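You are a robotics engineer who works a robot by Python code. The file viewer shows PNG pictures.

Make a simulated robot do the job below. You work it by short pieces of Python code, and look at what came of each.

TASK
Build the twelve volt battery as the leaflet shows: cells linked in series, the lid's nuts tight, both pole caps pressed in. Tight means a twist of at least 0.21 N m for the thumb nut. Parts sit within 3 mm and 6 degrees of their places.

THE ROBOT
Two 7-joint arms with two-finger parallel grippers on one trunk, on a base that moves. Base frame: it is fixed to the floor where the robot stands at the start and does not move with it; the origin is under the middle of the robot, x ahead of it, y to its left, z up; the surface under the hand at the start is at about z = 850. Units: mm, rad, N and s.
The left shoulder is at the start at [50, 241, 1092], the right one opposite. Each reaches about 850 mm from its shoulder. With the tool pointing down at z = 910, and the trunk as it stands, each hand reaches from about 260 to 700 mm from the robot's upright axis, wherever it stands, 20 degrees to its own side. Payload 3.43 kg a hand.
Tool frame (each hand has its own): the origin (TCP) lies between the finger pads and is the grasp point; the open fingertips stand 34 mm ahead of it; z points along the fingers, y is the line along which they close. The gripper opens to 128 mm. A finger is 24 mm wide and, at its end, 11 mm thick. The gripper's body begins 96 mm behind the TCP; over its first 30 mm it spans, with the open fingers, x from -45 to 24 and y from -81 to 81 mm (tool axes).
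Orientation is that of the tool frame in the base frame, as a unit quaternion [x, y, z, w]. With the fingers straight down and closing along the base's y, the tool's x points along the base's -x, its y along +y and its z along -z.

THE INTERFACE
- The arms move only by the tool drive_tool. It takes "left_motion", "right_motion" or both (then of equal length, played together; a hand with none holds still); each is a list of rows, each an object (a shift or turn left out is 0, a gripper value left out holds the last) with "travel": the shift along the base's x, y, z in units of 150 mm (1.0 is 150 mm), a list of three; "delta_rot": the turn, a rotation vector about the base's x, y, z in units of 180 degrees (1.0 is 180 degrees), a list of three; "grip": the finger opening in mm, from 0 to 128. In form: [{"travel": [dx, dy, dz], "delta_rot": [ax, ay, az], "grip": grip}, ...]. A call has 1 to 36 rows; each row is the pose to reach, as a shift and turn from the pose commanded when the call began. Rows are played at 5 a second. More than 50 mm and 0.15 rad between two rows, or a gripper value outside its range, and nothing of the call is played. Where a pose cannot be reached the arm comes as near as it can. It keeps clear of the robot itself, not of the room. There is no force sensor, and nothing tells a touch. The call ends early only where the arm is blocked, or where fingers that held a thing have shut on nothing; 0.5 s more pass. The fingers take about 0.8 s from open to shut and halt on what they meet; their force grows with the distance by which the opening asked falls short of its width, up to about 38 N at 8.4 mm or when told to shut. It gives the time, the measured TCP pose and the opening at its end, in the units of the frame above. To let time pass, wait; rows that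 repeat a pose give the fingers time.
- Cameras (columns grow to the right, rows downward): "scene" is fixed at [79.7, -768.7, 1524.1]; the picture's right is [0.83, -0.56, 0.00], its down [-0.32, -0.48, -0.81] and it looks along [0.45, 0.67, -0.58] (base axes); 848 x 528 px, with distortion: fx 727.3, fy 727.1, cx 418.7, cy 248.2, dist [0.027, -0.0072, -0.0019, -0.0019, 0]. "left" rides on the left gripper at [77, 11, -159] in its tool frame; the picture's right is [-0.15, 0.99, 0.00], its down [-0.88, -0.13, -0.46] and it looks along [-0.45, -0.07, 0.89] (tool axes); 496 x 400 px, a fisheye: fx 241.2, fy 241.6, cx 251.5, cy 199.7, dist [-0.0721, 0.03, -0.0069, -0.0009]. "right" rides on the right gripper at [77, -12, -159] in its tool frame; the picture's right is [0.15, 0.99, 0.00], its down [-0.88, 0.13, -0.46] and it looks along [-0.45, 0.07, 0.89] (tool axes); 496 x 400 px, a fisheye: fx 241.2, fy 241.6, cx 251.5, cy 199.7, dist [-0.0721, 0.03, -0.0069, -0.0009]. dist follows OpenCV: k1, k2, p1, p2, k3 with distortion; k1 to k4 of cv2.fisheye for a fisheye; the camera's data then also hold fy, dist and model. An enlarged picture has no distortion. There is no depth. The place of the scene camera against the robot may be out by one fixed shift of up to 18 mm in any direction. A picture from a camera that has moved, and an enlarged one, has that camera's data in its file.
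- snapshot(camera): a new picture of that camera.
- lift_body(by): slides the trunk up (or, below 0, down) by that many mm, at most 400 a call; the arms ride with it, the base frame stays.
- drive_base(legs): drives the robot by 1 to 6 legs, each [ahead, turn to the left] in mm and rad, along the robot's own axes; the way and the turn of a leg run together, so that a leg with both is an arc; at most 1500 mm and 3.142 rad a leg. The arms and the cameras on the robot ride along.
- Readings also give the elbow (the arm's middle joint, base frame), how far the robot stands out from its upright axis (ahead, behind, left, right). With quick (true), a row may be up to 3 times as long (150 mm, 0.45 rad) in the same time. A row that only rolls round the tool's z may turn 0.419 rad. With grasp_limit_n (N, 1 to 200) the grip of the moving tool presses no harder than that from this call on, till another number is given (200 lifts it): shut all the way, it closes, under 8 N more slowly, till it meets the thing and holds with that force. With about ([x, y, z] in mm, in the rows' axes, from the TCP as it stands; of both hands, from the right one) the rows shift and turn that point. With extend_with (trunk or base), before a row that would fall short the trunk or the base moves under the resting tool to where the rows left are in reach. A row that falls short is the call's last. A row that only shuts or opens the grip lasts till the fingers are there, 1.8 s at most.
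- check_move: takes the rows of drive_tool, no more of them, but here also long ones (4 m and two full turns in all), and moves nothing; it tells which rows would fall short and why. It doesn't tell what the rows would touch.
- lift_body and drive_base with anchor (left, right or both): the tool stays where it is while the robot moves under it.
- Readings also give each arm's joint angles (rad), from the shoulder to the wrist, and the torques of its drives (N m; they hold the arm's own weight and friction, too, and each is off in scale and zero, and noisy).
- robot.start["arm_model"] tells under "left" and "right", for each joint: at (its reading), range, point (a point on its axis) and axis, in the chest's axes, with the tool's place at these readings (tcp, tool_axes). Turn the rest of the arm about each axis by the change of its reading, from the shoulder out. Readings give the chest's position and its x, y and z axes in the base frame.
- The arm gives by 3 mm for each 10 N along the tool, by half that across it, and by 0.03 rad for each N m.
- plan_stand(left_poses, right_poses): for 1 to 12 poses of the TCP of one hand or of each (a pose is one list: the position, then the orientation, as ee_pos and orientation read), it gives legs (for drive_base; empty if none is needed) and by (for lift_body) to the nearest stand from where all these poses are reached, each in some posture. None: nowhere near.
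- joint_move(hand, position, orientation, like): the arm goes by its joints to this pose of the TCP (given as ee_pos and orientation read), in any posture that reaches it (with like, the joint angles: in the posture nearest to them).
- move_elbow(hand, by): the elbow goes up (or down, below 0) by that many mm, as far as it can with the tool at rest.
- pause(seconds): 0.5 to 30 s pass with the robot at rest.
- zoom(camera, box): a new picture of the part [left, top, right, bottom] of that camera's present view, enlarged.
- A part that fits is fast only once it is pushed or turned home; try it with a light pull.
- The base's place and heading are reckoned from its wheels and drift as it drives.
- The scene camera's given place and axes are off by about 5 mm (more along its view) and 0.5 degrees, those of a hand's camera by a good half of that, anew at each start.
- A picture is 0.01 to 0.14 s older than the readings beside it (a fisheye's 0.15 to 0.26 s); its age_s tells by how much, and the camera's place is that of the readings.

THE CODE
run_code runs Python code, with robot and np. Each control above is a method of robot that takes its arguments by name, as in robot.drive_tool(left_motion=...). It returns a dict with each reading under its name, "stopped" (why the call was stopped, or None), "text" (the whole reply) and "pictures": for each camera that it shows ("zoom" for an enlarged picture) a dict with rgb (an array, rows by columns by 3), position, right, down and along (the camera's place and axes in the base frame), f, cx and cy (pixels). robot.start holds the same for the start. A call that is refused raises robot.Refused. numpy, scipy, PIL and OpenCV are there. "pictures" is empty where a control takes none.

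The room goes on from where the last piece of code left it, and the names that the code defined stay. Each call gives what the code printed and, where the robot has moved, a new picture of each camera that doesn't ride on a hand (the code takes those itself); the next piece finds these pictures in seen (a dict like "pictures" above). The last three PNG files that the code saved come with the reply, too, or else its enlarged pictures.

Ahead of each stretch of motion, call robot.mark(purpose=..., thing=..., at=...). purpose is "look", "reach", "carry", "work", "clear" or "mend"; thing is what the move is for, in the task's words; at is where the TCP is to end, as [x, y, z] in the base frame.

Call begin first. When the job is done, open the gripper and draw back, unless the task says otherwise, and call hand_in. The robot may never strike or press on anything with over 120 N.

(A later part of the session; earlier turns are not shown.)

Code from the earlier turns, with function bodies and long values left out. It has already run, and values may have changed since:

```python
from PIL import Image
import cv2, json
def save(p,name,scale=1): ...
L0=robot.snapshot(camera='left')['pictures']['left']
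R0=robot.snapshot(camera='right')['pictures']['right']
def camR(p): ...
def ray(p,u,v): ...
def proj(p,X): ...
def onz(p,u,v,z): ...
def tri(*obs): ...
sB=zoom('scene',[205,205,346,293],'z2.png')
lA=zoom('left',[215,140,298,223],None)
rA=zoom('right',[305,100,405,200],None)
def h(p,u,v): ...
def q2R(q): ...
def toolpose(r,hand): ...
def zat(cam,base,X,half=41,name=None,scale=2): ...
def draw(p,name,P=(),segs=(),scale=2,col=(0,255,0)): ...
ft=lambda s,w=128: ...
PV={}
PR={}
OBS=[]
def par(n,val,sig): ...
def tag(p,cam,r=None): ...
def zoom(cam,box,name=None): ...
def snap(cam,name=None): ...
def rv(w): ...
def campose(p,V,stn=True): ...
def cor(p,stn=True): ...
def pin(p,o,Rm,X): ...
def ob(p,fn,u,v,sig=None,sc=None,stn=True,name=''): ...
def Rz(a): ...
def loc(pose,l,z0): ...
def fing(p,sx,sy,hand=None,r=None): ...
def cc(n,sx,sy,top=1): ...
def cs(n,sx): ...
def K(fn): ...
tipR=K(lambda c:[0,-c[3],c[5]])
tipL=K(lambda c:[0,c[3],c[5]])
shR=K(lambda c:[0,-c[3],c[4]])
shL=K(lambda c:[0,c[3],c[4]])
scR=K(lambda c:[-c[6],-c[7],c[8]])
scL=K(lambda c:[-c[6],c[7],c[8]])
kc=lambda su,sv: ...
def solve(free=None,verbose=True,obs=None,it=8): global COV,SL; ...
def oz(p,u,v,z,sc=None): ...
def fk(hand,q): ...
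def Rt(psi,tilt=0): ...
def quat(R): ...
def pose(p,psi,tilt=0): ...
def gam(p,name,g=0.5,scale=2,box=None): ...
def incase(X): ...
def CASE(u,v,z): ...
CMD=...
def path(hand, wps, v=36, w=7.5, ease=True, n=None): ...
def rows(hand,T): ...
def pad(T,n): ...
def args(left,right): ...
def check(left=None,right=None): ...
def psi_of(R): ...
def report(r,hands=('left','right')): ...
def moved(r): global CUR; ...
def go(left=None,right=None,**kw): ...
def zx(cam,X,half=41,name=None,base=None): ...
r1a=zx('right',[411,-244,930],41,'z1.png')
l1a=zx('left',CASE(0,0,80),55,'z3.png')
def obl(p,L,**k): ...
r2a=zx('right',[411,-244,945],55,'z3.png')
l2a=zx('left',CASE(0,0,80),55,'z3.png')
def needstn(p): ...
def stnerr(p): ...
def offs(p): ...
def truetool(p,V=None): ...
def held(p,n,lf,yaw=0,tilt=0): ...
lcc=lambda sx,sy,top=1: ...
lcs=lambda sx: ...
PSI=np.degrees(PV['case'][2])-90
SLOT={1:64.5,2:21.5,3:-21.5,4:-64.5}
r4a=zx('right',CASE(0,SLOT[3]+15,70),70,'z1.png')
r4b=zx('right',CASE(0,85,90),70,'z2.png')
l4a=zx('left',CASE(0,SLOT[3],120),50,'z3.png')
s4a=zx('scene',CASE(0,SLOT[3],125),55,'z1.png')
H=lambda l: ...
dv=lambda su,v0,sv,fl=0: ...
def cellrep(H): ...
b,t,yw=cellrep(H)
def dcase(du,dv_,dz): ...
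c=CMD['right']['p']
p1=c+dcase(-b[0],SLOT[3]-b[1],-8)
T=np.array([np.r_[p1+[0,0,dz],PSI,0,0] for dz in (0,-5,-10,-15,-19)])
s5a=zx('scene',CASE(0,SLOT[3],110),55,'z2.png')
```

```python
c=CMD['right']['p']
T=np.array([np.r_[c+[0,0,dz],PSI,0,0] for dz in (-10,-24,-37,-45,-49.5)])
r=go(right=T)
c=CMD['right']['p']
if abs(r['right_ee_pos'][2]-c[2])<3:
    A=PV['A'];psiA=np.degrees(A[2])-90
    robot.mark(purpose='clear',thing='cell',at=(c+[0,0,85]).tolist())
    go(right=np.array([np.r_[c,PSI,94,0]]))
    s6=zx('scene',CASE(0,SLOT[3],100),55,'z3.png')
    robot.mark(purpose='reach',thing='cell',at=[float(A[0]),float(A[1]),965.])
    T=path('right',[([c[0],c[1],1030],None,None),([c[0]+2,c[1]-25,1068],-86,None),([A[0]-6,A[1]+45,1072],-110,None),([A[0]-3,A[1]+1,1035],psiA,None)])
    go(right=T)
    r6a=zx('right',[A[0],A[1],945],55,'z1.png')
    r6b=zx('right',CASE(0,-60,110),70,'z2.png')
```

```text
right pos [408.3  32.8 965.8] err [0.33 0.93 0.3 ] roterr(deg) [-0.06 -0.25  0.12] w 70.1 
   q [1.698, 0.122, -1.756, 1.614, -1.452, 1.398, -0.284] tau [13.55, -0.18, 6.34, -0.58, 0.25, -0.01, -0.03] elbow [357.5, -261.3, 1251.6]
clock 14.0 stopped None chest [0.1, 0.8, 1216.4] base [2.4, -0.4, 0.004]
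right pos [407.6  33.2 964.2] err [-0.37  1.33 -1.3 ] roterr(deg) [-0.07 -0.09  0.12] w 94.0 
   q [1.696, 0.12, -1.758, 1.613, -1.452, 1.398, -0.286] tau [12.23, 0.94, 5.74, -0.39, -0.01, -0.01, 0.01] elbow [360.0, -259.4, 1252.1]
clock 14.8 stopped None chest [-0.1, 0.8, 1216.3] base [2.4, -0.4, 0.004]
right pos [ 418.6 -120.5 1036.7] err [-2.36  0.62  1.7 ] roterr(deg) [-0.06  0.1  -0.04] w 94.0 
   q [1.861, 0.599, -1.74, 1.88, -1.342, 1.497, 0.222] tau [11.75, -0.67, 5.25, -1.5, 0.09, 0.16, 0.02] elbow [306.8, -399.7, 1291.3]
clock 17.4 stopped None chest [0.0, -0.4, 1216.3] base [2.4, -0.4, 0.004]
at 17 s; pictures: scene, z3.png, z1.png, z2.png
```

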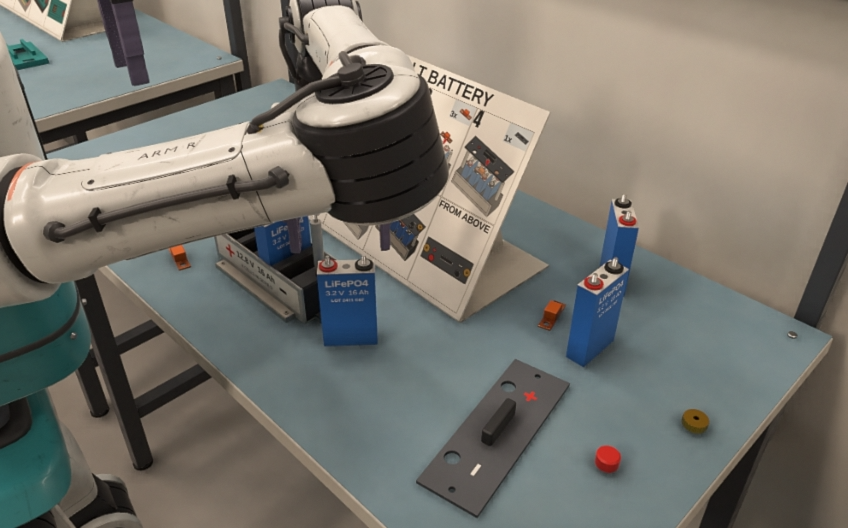

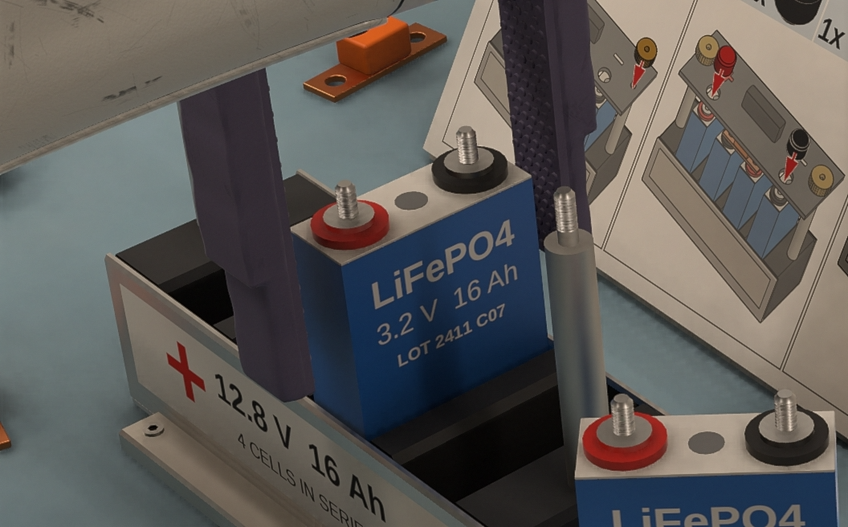

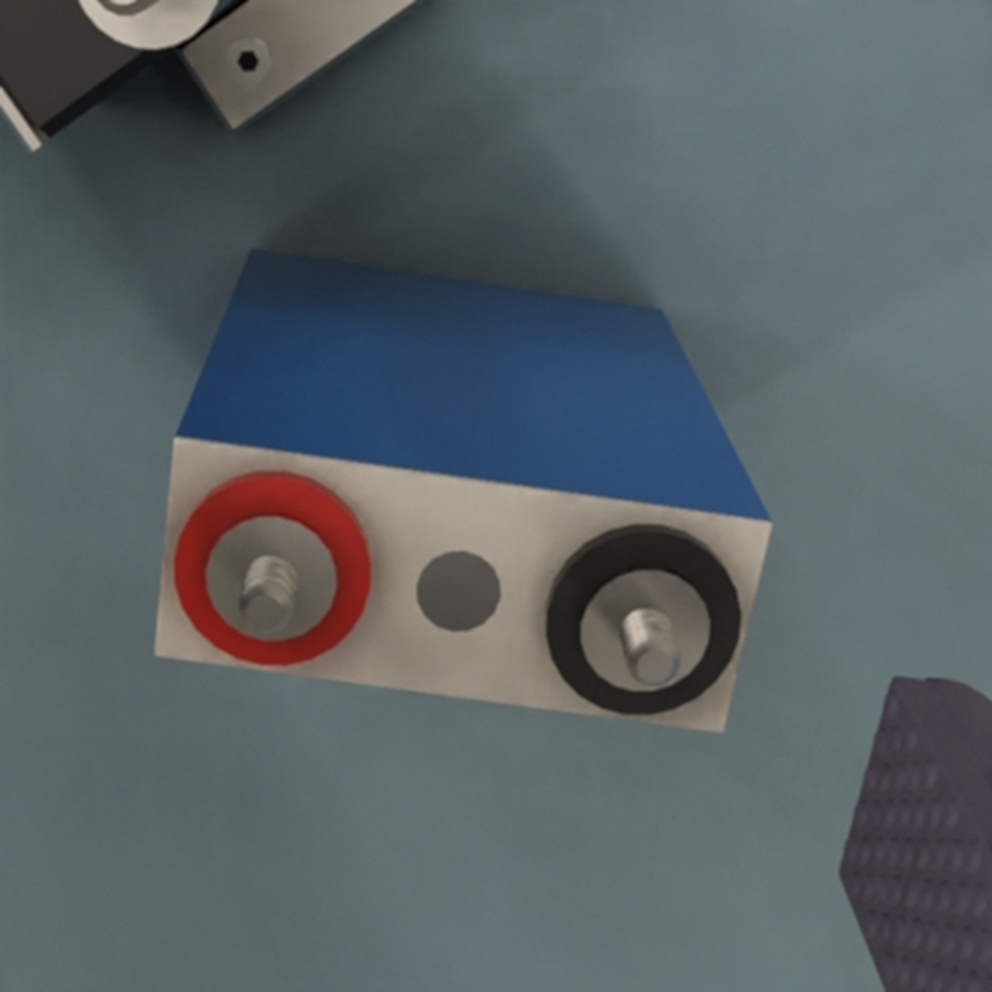

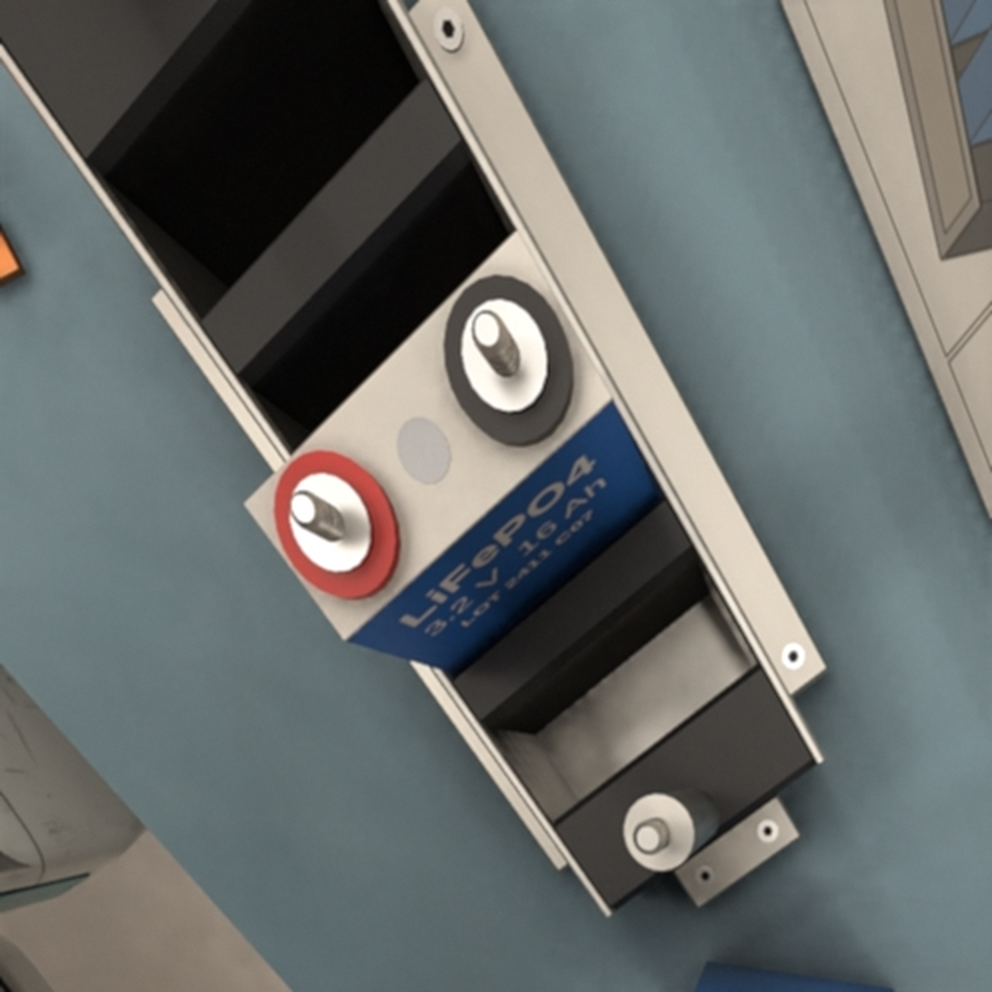

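```python
def seat(n,lf):
    k='S%d'%n
    if k not in PV: par(k,[0,SLOT[n],0,2.5],[1.5,2,.03,2])
    def f(V):
        x=V[k]; l=Rz(x[2]+(np.pi if n%2==0 else 0))@np.array(lf(V),float)+[x[0],x[1],x[3]+V['cell'][2]]
        return loc(V['case'],l,V['zt'][0])
    return f
sbR=K(lambda c:[c[6],-c[7],c[8]]);sbL=K(lambda c:[c[6],c[7],c[8]])
obl(r6a,[(cs('A',-1),265,611),(cs('A',1),654,666),(cs('A',0),458.5,591),(cc('A',-1,1),175,435),(cc('A',1,1),772,522),(cc('A',-1,-1),155,656),(cc('A',1,-1),723,732),(cc('A',-1,1,0),251,249),(cc('A',1,1,0),661,309),(kc(-1,-1),33,152)])
obl(r6b,[(tipR,648,839),(shR,659,832.5),(kc(-1,-1),608,917),(kc(1,-1),824,760),(sbR,793,656),(sbL,448.5,29),(seat(3,lcs(-1)),303,509),(seat(3,lcs(1)),486,329),(seat(3,lcs(0)),424,451),(seat(3,lcc(-1,1)),243,503),(seat(3,lcc(-1,-1)),346,640),(seat(3,lcc(1,-1)),613,400)])
obl(s6,[(seat(3,lcs(-1)),345,184),(seat(3,lcs(1)),466,130),(seat(3,lcs(0)),411,200.5),(seat(3,lcc(-1,1)),290,228),(seat(3,lcc(-1,-1)),342,264),(seat(3,lcc(1,-1)),531,177)])
solve(verbose=['cam_right','cell','case','dv','zt','S3','A'])
print(*stnerr(r6a));e,er=offs(r6a);print(e,er)
A=PV['A'];tg=np.array([A[0],A[1],964])-e; ps=np.degrees(A[2])-90-er[2]
s=CASE(0,SLOT[4],0)
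T=path('right',[(tg,ps,88),([tg[0],tg[1],1060],None,None),([tg[0],tg[1]+5,1150],-160,None),([s[0],s[1],1155],PSI-180,None),([s[0],s[1],965],None,None)],v=49,w=8.4,ease=False)
print(len(T));check(right=T);
```

```text
cam_right [-1.3182 -3.7718  0.082   0.0035 -0.0042  0.0012] +- [0.273 0.361 0.634 0.001 0.001 0.001]
zt [850.9155] +- [0.699]
cell [ 69.7445  26.9634 118.6045  43.9253 134.7207] +- [0.102 0.071 0.208 0.109 0.229]
A [ 423.8221 -121.8355   -0.5418] +- [0.315 0.362 0.002]
case [404.9637  51.426    0.1831] +- [0.333 0.391 0.001]
dv [35.682   7.1732 55.1454  2.2624] +- [0.133 0.117 0.741 1.189]
S3 [ -0.4403 -21.131   -0.0009   3.1561] +- [0.157 0.219 0.003 0.269]
rms 0.6504000775000524
  big 58 cell 657 55 scene None [ 0.93 -3.61]
[ 3.43 -1.84  0.06] [ 0.12 -0.28  0.08]
[ 1.07 -1.22  1.76] [ 0.07 -0.18  0.04]
25
every row is in reach
at 17 s; pictures: scene
```

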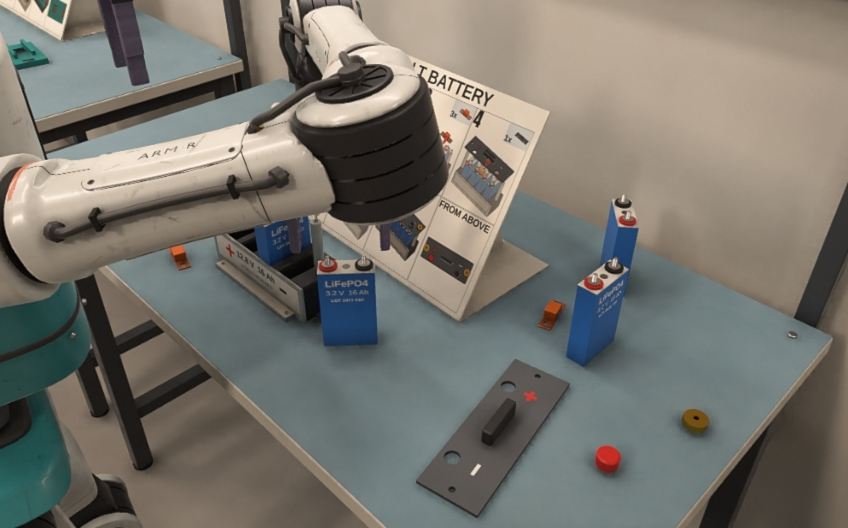

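```python
tg[2]=964.5;tg[0]-=0.5
T=path('right',[([tg[0],tg[1],1010],ps,94),(tg,ps,88)],v=25)
T=np.vstack([T,np.r_[tg,ps,0,0]])
r=go(right=T)
if 66<r['right_gripper_width']<72:
    s=CASE(0,SLOT[4],0)-[2.5,-1.5,0]
    robot.mark(purpose='carry',thing='cell',at=[float(s[0]),float(s[1]),966.])
    T=path('right',[([tg[0],tg[1],990],None,None),([tg[0]-1,tg[1],1090],-160,None),([tg[0]-3,tg[1]+25,1150],-205,None),([s[0]+1,s[1]-8,1152],PSI-174,None),([s[0],s[1],1130],PSI-180,None),([s[0],s[1],1040],None,None)],w=8)
    print(T)
    go(right=T)
    r7a=zx('right',CASE(0,SLOT[4]-10,120),75,'z1.png')
    s7a=zx('scene',CASE(0,SLOT[4],125),55,'z2.png')
    l7a=zx('left',CASE(0,SLOT[4]+20,140),50,'z3.png')
```

```text
right pos [ 420.9 -121.5  965.4] err [-1.35 -0.88  0.9 ] roterr(deg) [-0.21  0.14  0.  ] w 69.9 
   q [1.749, 0.581, -1.838, 1.883, -1.478, 1.37, 0.243] tau [11.92, -0.44, 5.46, -0.43, -0.07, 0.1, 0.0] elbow [316.9, -394.5, 1260.4]
clock 19.7 stopped None chest [0.4, -1.4, 1217.4] base [2.4, -0.4, 0.004]
[[ 422.25 -120.62  982.09 -121.08    0.      0.  ]
 [ 422.2  -120.62 1011.98 -123.13    0.      0.  ]
 [ 422.02 -120.62 1037.86 -130.88    0.      0.  ]
 [ 421.83 -120.62 1054.34 -138.69    0.      0.  ]
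 [ 421.63 -120.62 1067.94 -146.51    0.      0.  ]
 [ 421.42 -120.62 1080.54 -154.33    0.      0.  ]
 [ 421.18 -120.53 1093.83 -162.14    0.      0.  ]
 [ 420.9  -118.89 1108.06 -169.96    0.      0.  ]
 [ 420.59 -115.47 1121.86 -177.78    0.      0.  ]
 [ 420.25 -110.69 1134.06 -185.59    0.      0.  ]
 [ 419.88 -104.97 1143.51 -193.41    0.      0.  ]
 [ 419.46  -98.71 1149.06 -201.23    0.      0.  ]
 [ 419.01  -91.76 1150.31 -209.04    0.      0.  ]
 [ 418.52  -81.63 1150.85 -216.86    0.      0.  ]
 [ 417.97  -68.93 1151.28 -224.68    0.      0.  ]
 [ 417.35  -54.8  1151.62 -232.49    0.      0.  ]
 [ 416.65  -40.38 1151.85 -240.31    0.      0.  ]
 [ 415.84  -26.83 1151.97 -248.13    0.      0.  ]
 [ 414.86  -15.26 1148.24 -255.94    0.      0.  ]
 [ 414.21  -10.5  1115.62 -259.57    0.      0.  ]
 [ 414.21  -10.5  1080.45 -259.57    0.      0.  ]
 [ 414.21  -10.5  1054.07 -259.57    0.      0.  ]
 [ 414.21  -10.5  1040.   -259.57    0.      0.  ]]
right pos [ 413.5  -11.8 1039.6] err [-0.71 -1.3  -0.4 ] roterr(deg) [ 0.19 -0.31  0.28] w 69.9 
   q [2.112, 0.19, -2.011, 1.695, -1.054, 1.223, 2.676] tau [13.18, 1.79, 5.77, -3.83, 0.0, 0.18, -0.04] elbow [315.6, -280.5, 1366.2]
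clock 24.7 stopped None chest [0.7, -1.4, 1217.2] base [2.4, -0.4, 0.004]
at 25 s; pictures: scene, z1.png, z2.png, z3.png
```

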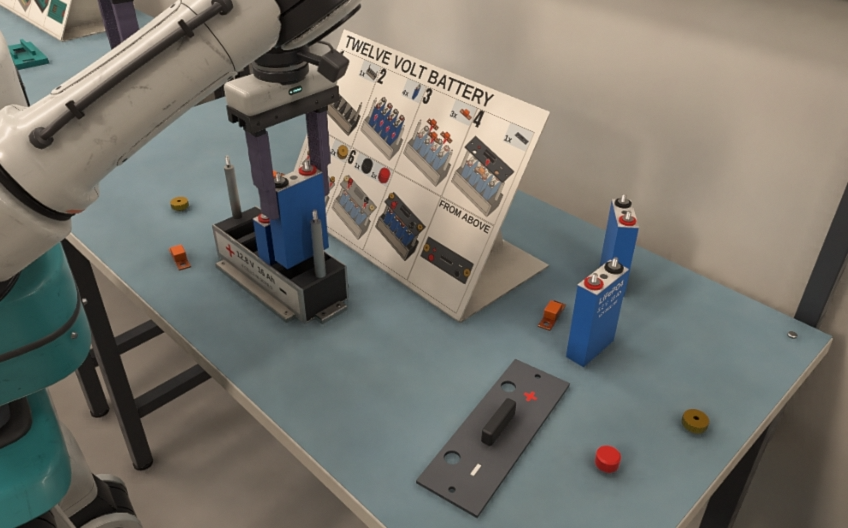

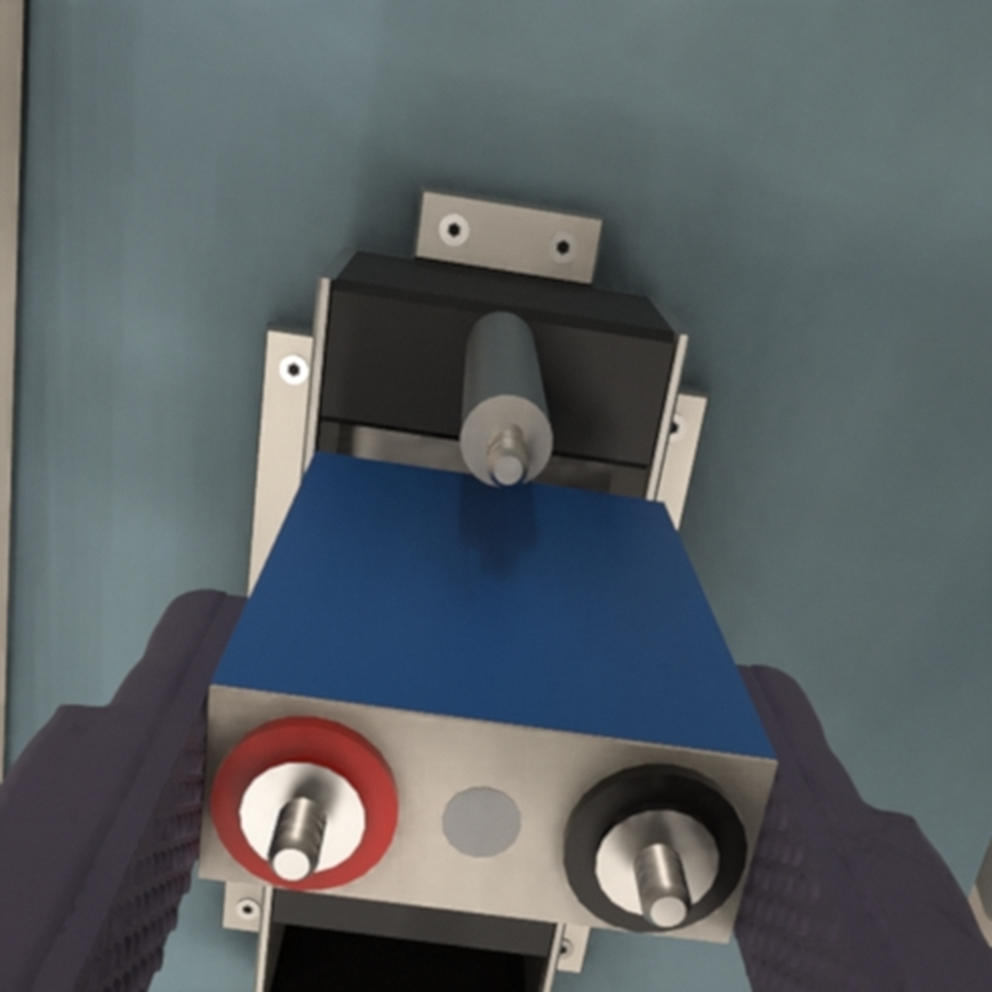

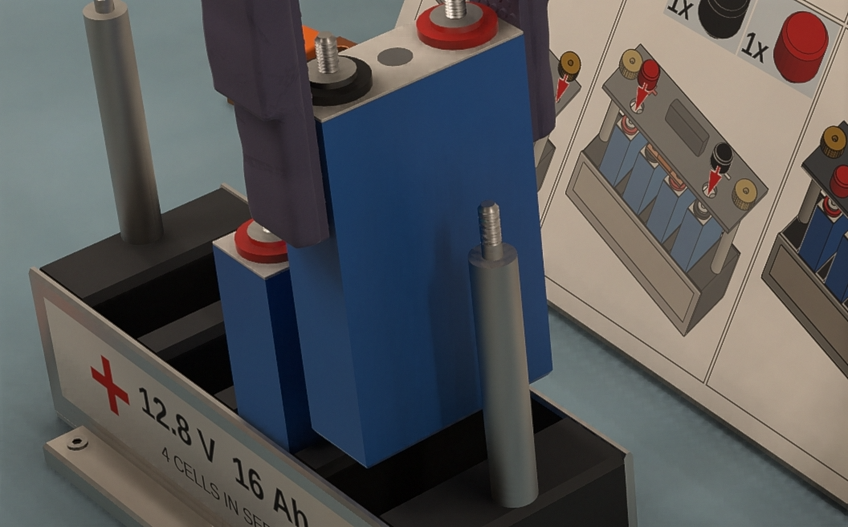

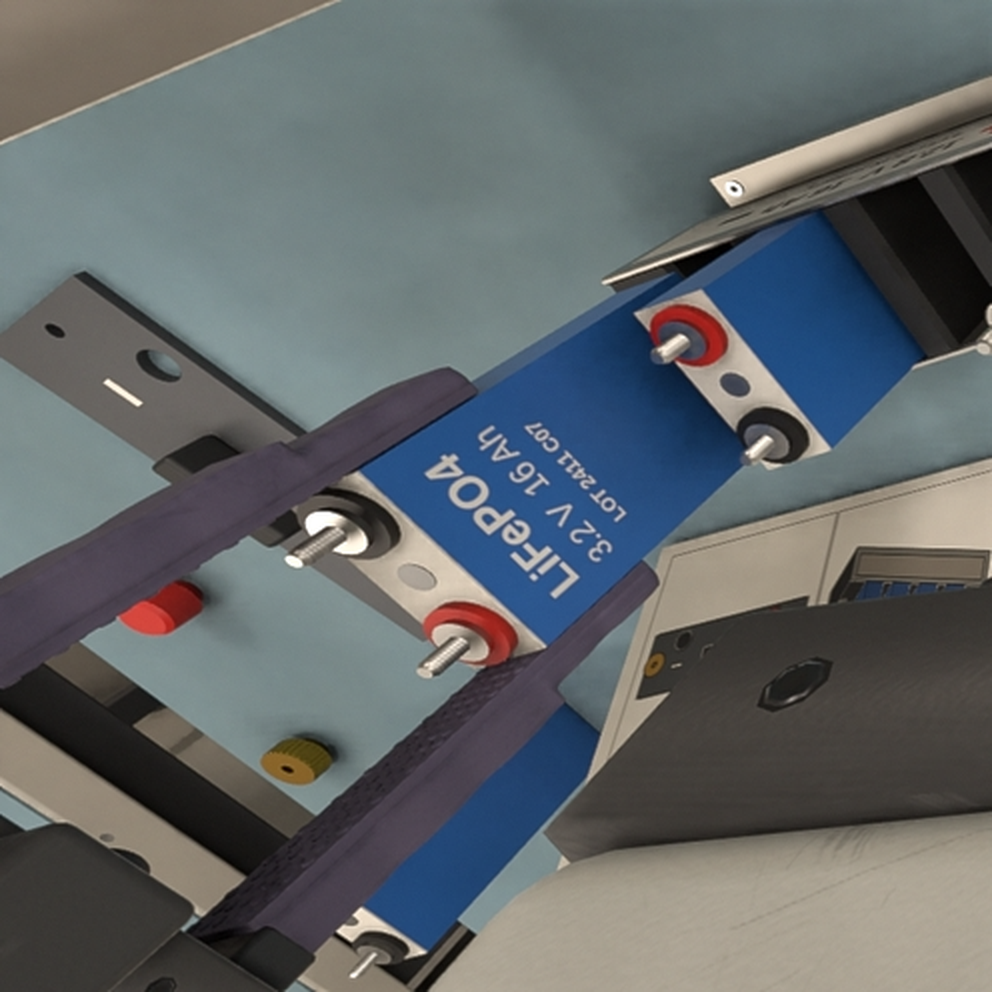

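```python
par('hA',[0,0,5,0,0,0],[2,3,3,.01,.005,.01])
H=lambda l:held(r7a,'hA',l)
par('es',[13.3,117.5],3)
es=lambda su,sv:(lambda V: loc(V['case'],[su*V['es'][0],sv*V['es'][1],V['cs'][8]],V['zt'][0]))
obl(r7a,[(H(lcs(-1)),290.5,863),(H(lcs(1)),667.5,911),(H(lcs(0)),482,821.5),(H(lcc(-1,1)),210,683),(H(lcc(1,1)),777,760),(H(lcc(-1,-1)),199,878),(H(lcc(1,-1)),727,943),(H(lcc(-1,1,0)),316,451),(H(lcc(1,1,0)),664,502),
 (tipR,508,470),(shR,506.5,441),(kc(1,-1),320,277),(kc(-1,-1),688,335),(sbR,293.5,369.5),(sbL,247,909),(es(1,-1),454,229.5),(es(-1,-1),563,247)])
obl(r6b,[(es(1,-1),768,831),(es(-1,-1),705,875.5)])
obl(s7a,[(H(lcs(1)),326,37),(H(lcs(0)),395,56.5),(H(lcc(1,1)),322,123),(H(lcc(-1,1)),523,32),(H(lcc(1,1,0)),367,468),(H(lcc(1,-1,0)),313,428),(H(lcc(-1,1,0)),552,371),(kc(1,-1),633,452)])
obl(l7a,[(H(lcs(1)),293,560),(H(lcs(-1)),425,670),(H(lcs(0)),417,577),(H(lcc(1,-1)),357,470),(H(lcc(-1,-1)),549,646),(scR,734,188),(kc(-1,-1),602,281),(seat(3,lcs(-1)),656,356),(seat(3,lcs(1)),747,458),(seat(3,lcs(0)),735,384),(seat(3,lcc(1,1)),832,451),(seat(3,lcc(-1,1)),702,288),(seat(3,lcc(-1,-1)),633,313)])
solve(verbose=['cam_right','cam_left','cam_scene','hA','cell','case','zt','S3'],it=5)
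print(*stnerr(r7a));print(*offs(r7a))
b,t,yw=cellrep(H)
```

```text
cam_scene [ 9.839   7.2377 20.0977  0.0035  0.0041  0.    ] +- [0.937 0.927 1.037 0.001 0.001 0.001]
cam_left [-2.9618  1.7564  1.3405  0.0035 -0.0023  0.0007] +- [0.358 0.429 0.698 0.002 0.002 0.001]
cam_right [-1.0386 -4.2257  0.0027  0.0015 -0.0052  0.0009] +- [0.251 0.343 0.612 0.001 0.001 0.001]
zt [849.984] +- [0.677]
cell [ 69.8051  27.0013 119.0877  43.9735 135.2871] +- [0.097 0.068 0.199 0.102 0.219]
case [404.987   52.1796   0.1833] +- [0.317 0.355 0.001]
S3 [ -0.3322 -20.4944  -0.0012   2.2811] +- [0.14  0.183 0.003 0.233]
hA [-2.3291 -2.5643  5.8283  0.0017 -0.0013 -0.    ] +- [0.131 0.266 0.671 0.002 0.002 0.003]
rms 0.9660605752383106
  big 58 cell 657 55 scene None [ 1.01 -3.88]
  big 80 case 574 505 scene None [3.07 1.1 ]
  big 232 508,470 right stn_right10 [-1.59  3.9 ]
  big 233 506,441 right stn_right10 [-1.33  3.38]
  big 235 688,335 right stn_right10 [3.12 0.62]
  big 237 247,909 right stn_right10 [-1.56  5.65]
  big 242 326,37 scene None [-0.64 -3.72]
  big 244 322,123 scene None [ 0.37 -3.61]
  big 246 367,468 scene None [-0.06 -3.36]
  big 248 552,371 scene None [ 0.28 -3.63]
  big 250 293,560 left stn_left10 [ 1.93 -2.89]
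  big 252 417,577 left stn_left10 [ 1.93 -3.51]
  big 256 602,281 left stn_left10 [-3.25  0.93]
  big 258 747,458 left stn_left10 [-1.17  3.55]
[-0.46 -3.64  1.04] [0.17 0.08 0.08]
[-1.17 -4.95  0.64] [ 0.36 -0.23  0.36]
bottom [ -1.68 -64.97  77.42] top [ -2.12 -65.41 196.51] yaw -179.70952073465148
at 25 s; pictures: none, as the robot has not moved
```

```python
def rewarp(p,ref):
    s=ref['f']/p['f']; M=np.array([[s,0,ref['cx']-s*p['cx']],[0,s,ref['cy']-s*p['cy']]])
    return cv2.warpAffine(np.asarray(p['rgb']).astype(np.uint8),M,(ref['rgb'].shape[1],ref['rgb'].shape[0]),flags=cv2.INTER_CUBIC)
def shift(p,ref,X,r=22,sr=12):
    a=cv2.cvtColor(np.asarray(ref['rgb']).astype(np.uint8),cv2.COLOR_RGB2GRAY); b=cv2.cvtColor(rewarp(p,ref),cv2.COLOR_RGB2GRAY)
    u,v=np.round(proj(cor(ref),X)[0]).astype(int)
    m=cv2.matchTemplate(b[v-r-sr:v+r+sr+1,u-r-sr:u+r+sr+1],a[v-r:v+r+1,u-r:u+r+1],cv2.TM_CCOEFF_NORMED)
    j,i=np.unravel_index(m.argmax(),m.shape); q=lambda a,b,c:(a-c)/(2*(a-2*b+c))
    if min(i,j)==0 or max(i,j)==2*sr: return None
    return np.array([i-sr+q(*m[j,i-1:i+2]),j-sr+q(*m[j-1:j+2,i]),m.max()])
for nm,p in (('sB',sB),('s5a',s5a),('s6',s6),('s7a',s7a)):
    print(nm,[shift(p,s4a,X,r=r_,sr=8) for X,r_ in ((tipR(PV)-[0,0,6],12),(CASE(-38,62,35),22),(scL(PV),12))])
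```

```text
sB [array([ 0.01, -0.05,  0.86]), array([ 0.1, -0.1,  1. ]), array([0.11, 0.  , 0.98])]
s5a [array([-0.24,  0.06,  0.87]), array([-0.12,  0.11,  1.  ]), array([-0.04, -0.01,  0.99])]
s6 [array([-0.13,  0.01,  0.5 ]), array([-0.06,  0.04,  1.  ]), array([ 0.06, -0.06,  0.99])]
s7a [array([ 7.35, -3.07,  0.22]), array([-0.09,  0.13,  1.  ]), array([ 0.  , -0.  ,  0.98])]
at 25 s; pictures: none, as the robot has not moved
```

```python
SS=np.array([2.,2.,2.,.003,.003,.003])
def needstn(p):
    if 'stn' in p and p['stn'] not in PV: par(p['stn'],np.zeros(6),SS)
for n in PV:
    if n.startswith('stn_'): PR[n]=(np.zeros(6),SS)
solve(verbose=['cam_right','cam_left','cam_scene','hA','cell','case','zt','S3','cs'],it=8)
print(proj(cor(s7a),tipR(PV)),proj(cor(s4a),tipR(PV)))
print(*stnerr(r7a));print(*offs(r7a))
b,t,yw=cellrep(H)
for p in (r4a,r6a,r7a,l7a,l4a):
    t_,R_=p['tool'];print(R_.T@(p['position']-t_),p['f'],p['cx'],p['cy'],p['age_s'])
```

```text
cam_scene [10.2107  7.4635 19.9641  0.004   0.0043 -0.0001] +- [0.995 0.953 1.137 0.001 0.001 0.001]
cam_left [-3.0134  1.967   1.1569  0.0039 -0.0022  0.0007] +- [0.375 0.435 0.776 0.002 0.002 0.001]
cam_right [-1.4143 -4.1241  0.3553  0.0016 -0.0039  0.0011] +- [0.27  0.358 0.7   0.001 0.001 0.001]
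zt [850.1227] +- [0.772]
cell [ 69.8358  27.02   119.1009  43.9996 135.2784] +- [0.109 0.071 0.213 0.107 0.236]
case [405.5297  52.173    0.1832] +- [0.405 0.586 0.001]
cs [ 38.0715 107.8828  59.3395  99.9991 144.6156 161.8458  47.4968  78.9637   8.6398] +- [0.096 0.159 0.249 0.155 0.297 0.295 0.133 0.14  0.276]
S3 [ -0.3862 -20.6509  -0.0016   2.3991] +- [0.141 0.191 0.003 0.236]
hA [-2.4248 -3.0729  5.1188  0.0031 -0.002  -0.0001] +- [0.134 0.322 0.721 0.002 0.002 0.003]
rms 0.8876256502162722
  big 58 cell 657 55 scene None [ 0.99 -3.77]
  big 80 case 574 505 scene None [3.01 1.08]
  big 232 508,470 right stn_right10 [-1.36  4.06]
  big 233 506,441 right stn_right10 [-1.13  3.44]
  big 235 688,335 right stn_right10 [3.33 0.41]
  big 237 247,909 right stn_right10 [-1.33  5.75]
  big 252 417,577 left stn_left10 [ 1.73 -2.98]
  big 258 747,458 left stn_left10 [-0.77  4.2 ]
[[487.84 203.99]] [[573.   262.26]]
[ 0.1  -3.99  1.36] [0.23 0.04 0.02]
[-0.61 -5.29  0.96] [ 0.42 -0.27  0.3 ]
bottom [ -1.59 -64.85  76.89] top [ -2.06 -65.25 195.98] yaw -179.7729640548422
[  79.72  -11.43 -158.76] 731.4 226.8 442.2 0.228
[  76.86  -13.02 -158.52] 996.2 207.8 420.8 0.241
[  74.79  -12.47 -159.8 ] 686.9 238.8 394.2 0.256
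[  79.01   12.46 -159.03] 523.6 773.2 129.6 0.214
[  76.2    11.37 -159.03] 609.8 776.9 156.0 0.22
at 25 s; pictures: none, as the robot has not moved
```

```python
r=robot.snapshot(camera='right');print(r['text']);print(r.keys())
p=r['pictures']['right'];print(p['position'],r7a['position'],p['along'],r7a['along'])
r7b=zx('right',CASE(0,SLOT[4]-10,120),75,'z1.png')
s7b=zx('scene',CASE(0,SLOT[4],125),55,'z2.png')
l7b=zx('left',CASE(0,SLOT[4]+20,140),50,'z3.png')
print(l7b['position'],l7a['position'])
```

```text
taken
dict_keys(['stopped', 'text', 'taken', 'pictures'])
[ 438.8  -83.5 1199.3] [ 438.8  -83.5 1199.3] [-0.15  0.43 -0.89] [-0.15  0.43 -0.89]
[ 245.6  344.1 1278.7] [ 245.6  344.1 1278.7]
at 25 s; pictures: z1.png, z2.png, z3.png
```

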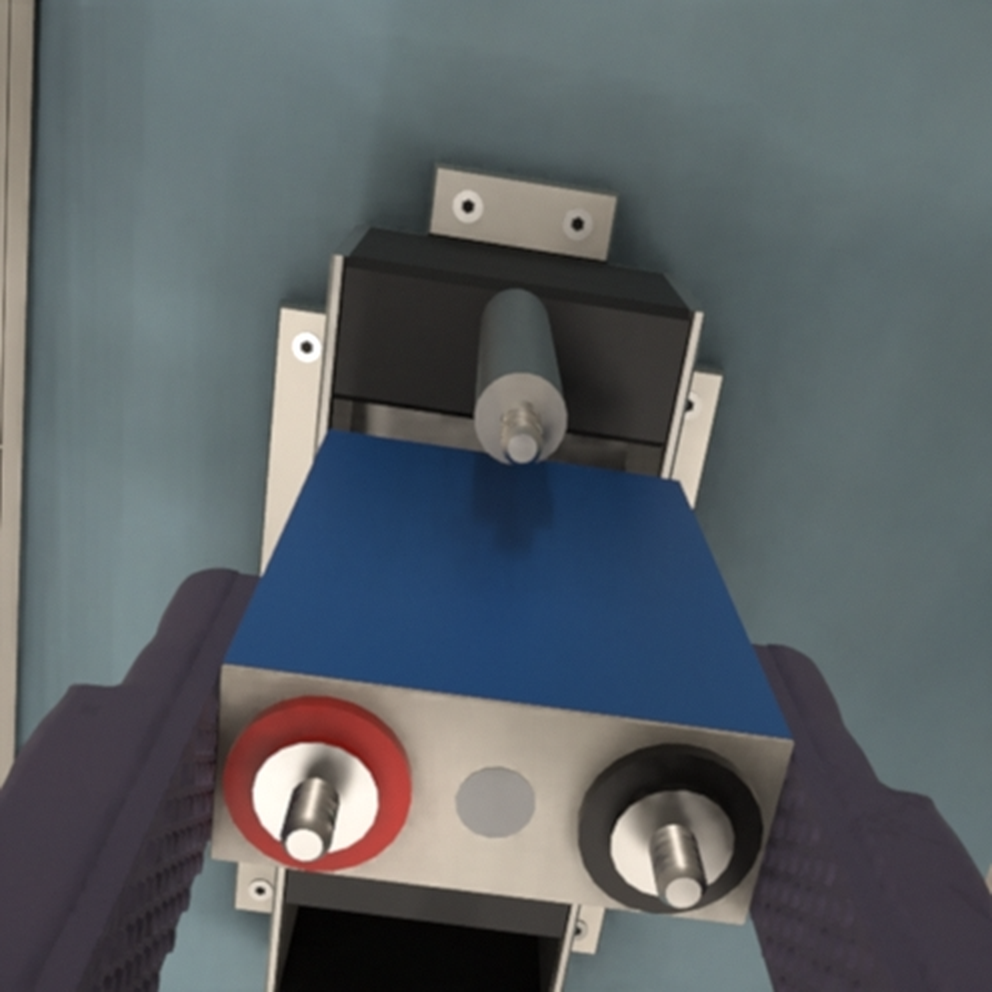

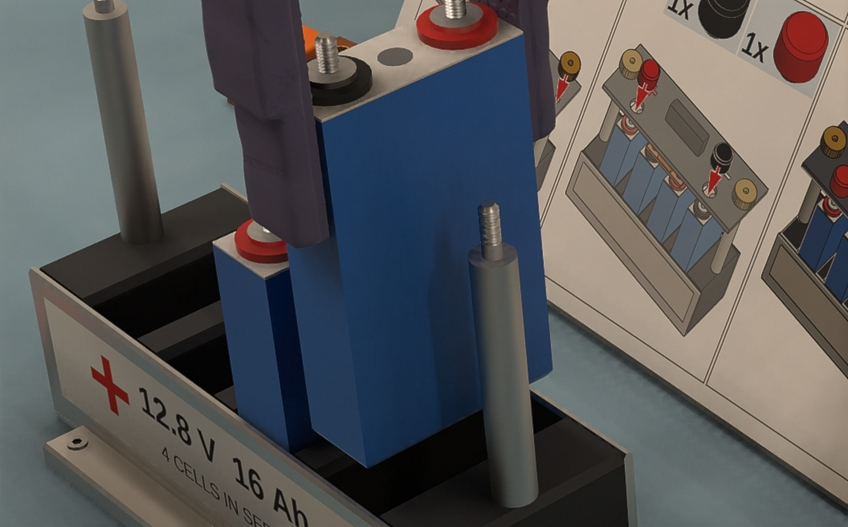

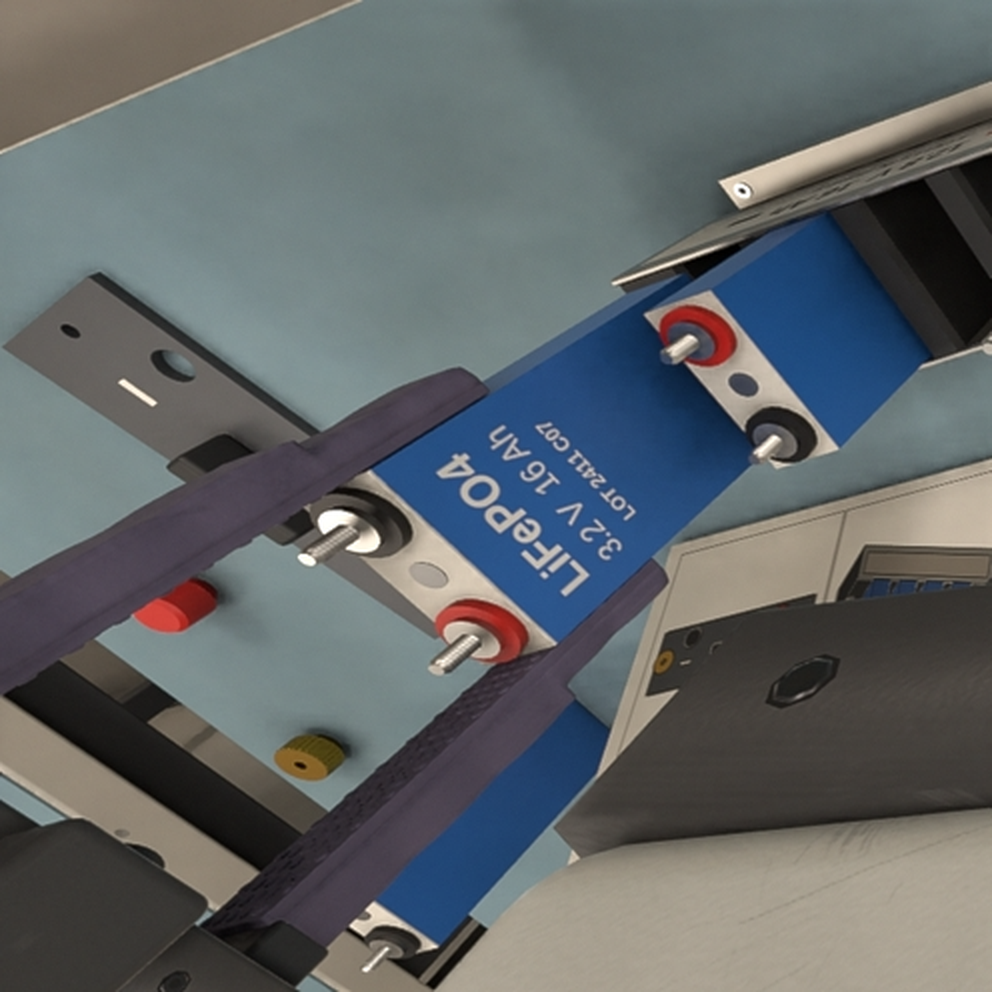

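```python
print('r',[shift(r7a,r7b,X,r=14,sr=6) for X in (tipR(PV),es(1,-1)(PV),sbR(PV),H(lcs(-1))(PV))])
print('l',[shift(l7a,l7b,X,r=14,sr=6) for X in (scR(PV),H(lcs(-1))(PV),seat(3,lcs(0))(PV))])
print('s',[shift(s7a,s7b,X,r=14,sr=6) for X in (H(lcs(0))(PV),H(lcc(1,1,0))(PV))])
def resid(p):
    for i,o in enumerate(OBS):
        if o['p'] is p: print(i,o['name'],o['f'](PV,*campose(p,PV,o['stn'])))
resid(r7a);resid(l7a);resid(s7a)
```

```text
r [array([ 0.03, -0.14,  0.99]), array([ 0.06, -0.04,  0.99]), array([ 0.01, -0.1 ,  0.99]), array([-0.  , -0.05,  0.99])]
l [array([0.09, 0.01, 1.  ]), array([0.01, 0.01, 0.99]), array([0.09, 0.  , 1.  ])]
s [array([-0.04, -0.01,  1.  ]), array([ 0.01, -0.01,  1.  ])]
223 290,863 [ 0.44 -0.62]
224 667,911 [ 0.39 -0.91]
225 482,821 [-0.31 -0.9 ]
226 210,683 [-0.15  0.69]
227 777,760 [0.61 0.03]
228 199,878 [-0.47 -1.31]
229 727,943 [ 0.9  -0.53]
230 316,451 [ 0.31 -0.32]
231 664,502 [ 0.81 -0.61]
232 508,470 [-1.36  4.06]
233 506,441 [-1.13  3.44]
234 320,277 [-1.55 -0.36]
235 688,335 [3.33 0.41]
236 293,369 [-1.69 -0.03]
237 247,909 [-1.33  5.75]
238 454,229 [ 0.63 -0.42]
239 563,247 [ 1.28 -0.3 ]
250 293,560 [ 0.8  -2.56]
251 425,670 [ 1.01 -0.11]
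252 417,577 [ 1.73 -2.98]
253 357,470 [-0.04 -2.55]
254 549,646 [-0.07 -0.66]
255 734,188 [-0.83 -0.55]
256 602,281 [-2.86  0.16]
257 656,356 [-0.3   2.52]
258 747,458 [-0.77  4.2 ]
259 735,384 [0.37 1.49]
260 832,451 [0.38 1.71]
261 702,288 [-1.33  1.21]
262 633,313 [-0.56  0.18]
242 326,37 [-0.69 -2.7 ]
243 395,56 [ 0.51 -0.42]
244 322,123 [ 0.26 -2.7 ]
245 523,32 [ 0.38 -1.48]
246 367,468 [-0.1 -2.6]
247 313,428 [-0.5  -1.75]
248 552,371 [ 0.34 -2.76]
249 633,452 [-2.43 -0.36]
at 25 s; pictures: none, as the robot has not moved
```

```python
MOUNT={}
for hd,p in (('left',L0),('right',R0)):
    U,_,Vt=np.linalg.svd(camR(p)); MOUNT[hd]=(np.array([77.,11.5 if hd=='left' else -11.5,-159]),U@Vt@p['tool'][1])
def campose(p,V,stn=True):
    c=V['cam_'+p['cam']]
    if p['cam']=='scene':
        if 'R_' not in p:
            U,_,Vt=np.linalg.svd(camR(p)); p['R_']=U@Vt
        return np.array(p['position'])+p['R_'].T@c[:3], rv(c[3:]).T@p['R_']
    t,R=truetool(p,V) if stn else p['tool']; m,Rm=MOUNT[p['cam']]
    return t+R@(m+c[:3]), rv(c[3:]).T@Rm@R.T
def truetool(p,V=None):
    V=PV if V is None else V; t,R=p['tool']
    if p['stn'] not in V: return t,R
    x=V[p['stn']]; return t+x[:3],rv(x[3:])@R
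for c_ in ('scene','left','right'): par('k_'+c_,[0,0,0,0,0],[.006,.006,.006,.5,.5])
def pin(p,o,Rm,X,V=None):
    k=(VCUR if V is None else V)['k_'+p['cam']]
    c=(np.atleast_2d(X)-o)@Rm.T
    return np.c_[(c[:,0]/c[:,2]*(1+k[0])+k[1])*p['f']+p['cx']+k[3],(c[:,1]/c[:,2]*(1+k[0])+k[2])*p['f']+p['cy']+k[4]]
_cp=campose
def campose(p,V,stn=True):
    global VCUR
    VCUR=V; return _cp(p,V,stn)
def cor(p,stn=True):
    o,Rm=campose(p,PV,stn); q=dict(p); q.pop('R_',None); q['position']=o;q['right'],q['down'],q['along']=Rm
    k=PV['k_'+p['cam']]
    if p.get('model') not in ('fisheye','radial'):
        q['cx']=p['cx']+k[1]*p['f']+k[3];q['cy']=p['cy']+k[2]*p['f']+k[4];q['f']=p['f']*(1+k[0])
    return q
PR['hB2']=(PR['hA'][0],PR['hA'][1]);PR['hB']=(PR['hA'][0],PR['hA'][1])
SS=np.array([1.5,1.5,1.5,.003,.003,.003])
for n in PV:
    if n.startswith('stn_'): PR[n]=(np.zeros(6),SS);PV[n]*=0
solve(it=7)
b,t,yw=cellrep(H)
for p in (rA,r1a,r2a,r4a,r6a,r7a,lA,l1a,l2a,l4a,l7a): print(p['stn'],'cam true - cam reading',campose(p,PV)[0]-p['position'],' tool true - reading',PV[p['stn']][:3])
```

```text
cam_scene [10.6117  7.6375 19.3696  0.007   0.004  -0.0001] +- [1.125 1.067 3.343 0.003 0.003 0.001]
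cam_left [-0.3177 -1.237   0.7016  0.007  -0.0001  0.0008] +- [0.514 0.468 1.044 0.003 0.002 0.001]
cam_right [ 5.0421 -0.5304  2.0256  0.0015 -0.0014  0.0014] +- [0.381 0.304 0.883 0.002 0.002 0.001]
zt [849.8762] +- [0.836]
fing [11.7593  0.781  33.8731] +- [0.084 0.229 0.623]
cell [ 69.903   27.0431 119.1263  44.0477 135.3101] +- [0.112 0.071 0.249 0.107 0.279]
A [ 424.4491 -121.4545   -0.5414] +- [0.368 0.452 0.002]
B [ 411.0876 -243.2674    0.4201] +- [0.396 0.471 0.002]
C [ 673.0434 -312.9763    0.1988] +- [0.626 0.626 0.004]
D [ 802.0162 -227.2651    0.8846] +- [0.881 0.758 0.004]
stn_left0 [-0.0093  0.9254 -0.8818  0.0004  0.0028  0.0003] +- [0.622 0.642 0.745 0.002 0.002 0.001]
stn_right0 [-0.0773 -0.3279  0.1418  0.0005  0.0001 -0.0014] +- [0.469 0.566 0.607 0.001 0.002 0.002]
case [405.4738  52.1488   0.1833] +- [0.384 0.479 0.001]
cs [ 38.1198 107.9979  59.3546 100.1188 144.6234 161.8648  47.5055  79.0471   8.5768] +- [0.097 0.165 0.262 0.162 0.327 0.335 0.137 0.144 0.285]
stn_right1 [ 0.8396  0.16   -0.0865 -0.0002 -0.0002 -0.0009] +- [0.499 0.555 0.675 0.001 0.002 0.002]
stn_left1 [ 0.0669  2.0976 -0.6416 -0.0002  0.0005  0.0006] +- [0.856 0.853 0.991 0.002 0.002 0.002]
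stn_right2 [0.5381 0.9046 2.3418 0.0008 0.002  0.0078] +- [0.4   0.588 0.557 0.002 0.002 0.001]
stn_left2 [ 0.2865  0.2382  1.5793 -0.0008  0.0007  0.0006] +- [0.742 0.783 0.936 0.002 0.002 0.002]
hB [-0.028  -1.6665  6.0702  0.0023  0.0012  0.0002] +- [0.147 0.326 0.82  0.002 0.002 0.003]
stn_right3 [ 0. -0.  0.  0.  0.  0.] +- [1.5   1.5   1.5   0.003 0.003 0.003]
hB2 [ 0.0606 -1.6666  5.8443  0.0029  0.0014 -0.0005] +- [0.166 0.31  0.813 0.002 0.002 0.003]
stn_right4 [ 0.8885  0.5488  0.5021 -0.0022 -0.0002 -0.0039] +- [0.385 0.612 0.564 0.002 0.001 0.002]
dv [35.7706  7.1386 55.36    2.3937] +- [0.136 0.118 0.748 1.206]
stn_left4 [ 0.6388  0.667   1.0837  0.0007 -0.0011  0.0003] +- [0.747 0.784 0.855 0.002 0.002 0.002]
stn_right8 [ 0.7562 -1.2449 -0.1266  0.0042 -0.0033  0.0006] +- [0.437 0.583 0.575 0.002 0.002 0.001]
S3 [ -0.3771 -20.672   -0.0017   2.4157] +- [0.142 0.196 0.003 0.241]
hA [-0.0319  0.7958  4.5098  0.0028 -0.0019  0.001 ] +- [0.151 0.32  0.818 0.002 0.002 0.003]
es [ 12.8457 116.0135] +- [0.226 0.294]
stn_right10 [ 1.6202 -0.1033  2.0419  0.0048  0.0005  0.0003] +- [0.437 0.508 0.573 0.002 0.002 0.002]
stn_left10 [ 2.353  -4.3256 -5.8514  0.0004 -0.0009 -0.0005] +- [0.931 1.035 0.97  0.002 0.002 0.002]
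k_scene [ 0.0002 -0.0001 -0.0031  0.2009  0.1828] +- [0.004 0.003 0.004 0.488 0.492]
k_left [-0.0022 -0.0003 -0.0062  0.0239 -0.3424] +- [0.003 0.002 0.003 0.472 0.469]
k_right [-0.0006  0.0001  0.0012  0.167  -0.2046] +- [0.002 0.002 0.002 0.343 0.332]
rms 0.8874842960945686
  big 58 cell 657 55 scene None [ 0.96 -3.83]
  big 232 508,470 right stn_right10 [-1.83  4.6 ]
  big 233 506,441 right stn_right10 [-1.51  3.87]
  big 235 688,335 right stn_right10 [3.26 0.62]
  big 237 247,909 right stn_right10 [-1.33  5.18]
  big 248 552,371 scene None [ 0.35 -3.16]
  big 252 417,577 left stn_left10 [ 1.68 -3.04]
  big 258 747,458 left stn_left10 [-0.92  3.67]
bottom [ -1.66 -65.05  77.15] top [ -2.18 -65.57 196.27] yaw -179.7209265685676
stn_right0 cam true - cam reading [-3.13 -2.81 -1.88]  tool true - reading [-0.08 -0.33  0.14]
stn_right1 cam true - cam reading [-3.54 -1.67 -1.33]  tool true - reading [ 0.84  0.16 -0.09]
stn_right2 cam true - cam reading [ 0.05  2.49 -0.36]  tool true - reading [0.54 0.9  2.34]
stn_right4 cam true - cam reading [ 0.14  3.17 -1.46]  tool true - reading [0.89 0.55 0.5 ]
stn_right8 cam true - cam reading [ 3.71  2.04 -1.26]  tool true - reading [ 0.76 -1.24 -0.13]
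stn_right10 cam true - cam reading [ 2.65 -8.06 -1.2 ]  tool true - reading [ 1.62 -0.1   2.04]
stn_left0 cam true - cam reading [ 1.73 -2.95 -1.37]  tool true - reading [-0.01  0.93 -0.88]
stn_left1 cam true - cam reading [ 0.84 -2.3  -2.8 ]  tool true - reading [ 0.07  2.1  -0.64]
stn_left2 cam true - cam reading [-0.18 -0.66  0.87]  tool true - reading [0.29 0.24 1.58]
stn_left4 cam true - cam reading [-0.01 -0.56  0.27]  tool true - reading [0.64 0.67 1.08]
stn_left10 cam true - cam reading [ 4.53 -6.54 -6.65]  tool true - reading [ 2.35 -4.33 -5.85]
at 25 s; pictures: none, as the robot has not moved
```

```python
def anag(p,ref,name,g=.6):
    G=lambda a:((cv2.cvtColor(np.asarray(a).astype(np.uint8),cv2.COLOR_RGB2GRAY)/255.)**g*255).astype(np.uint8)
    a=G(ref['rgb']);b=G(rewarp(p,ref)); Image.fromarray(np.dstack([a,b,b])).resize((a.shape[1]*2,a.shape[0]*2),Image.LANCZOS).save(name)
anag(s6,s7a,'z1.png');anag(sB,s6,'z2.png')
```

```text
at 25 s; pictures: z1.png, z2.png
```

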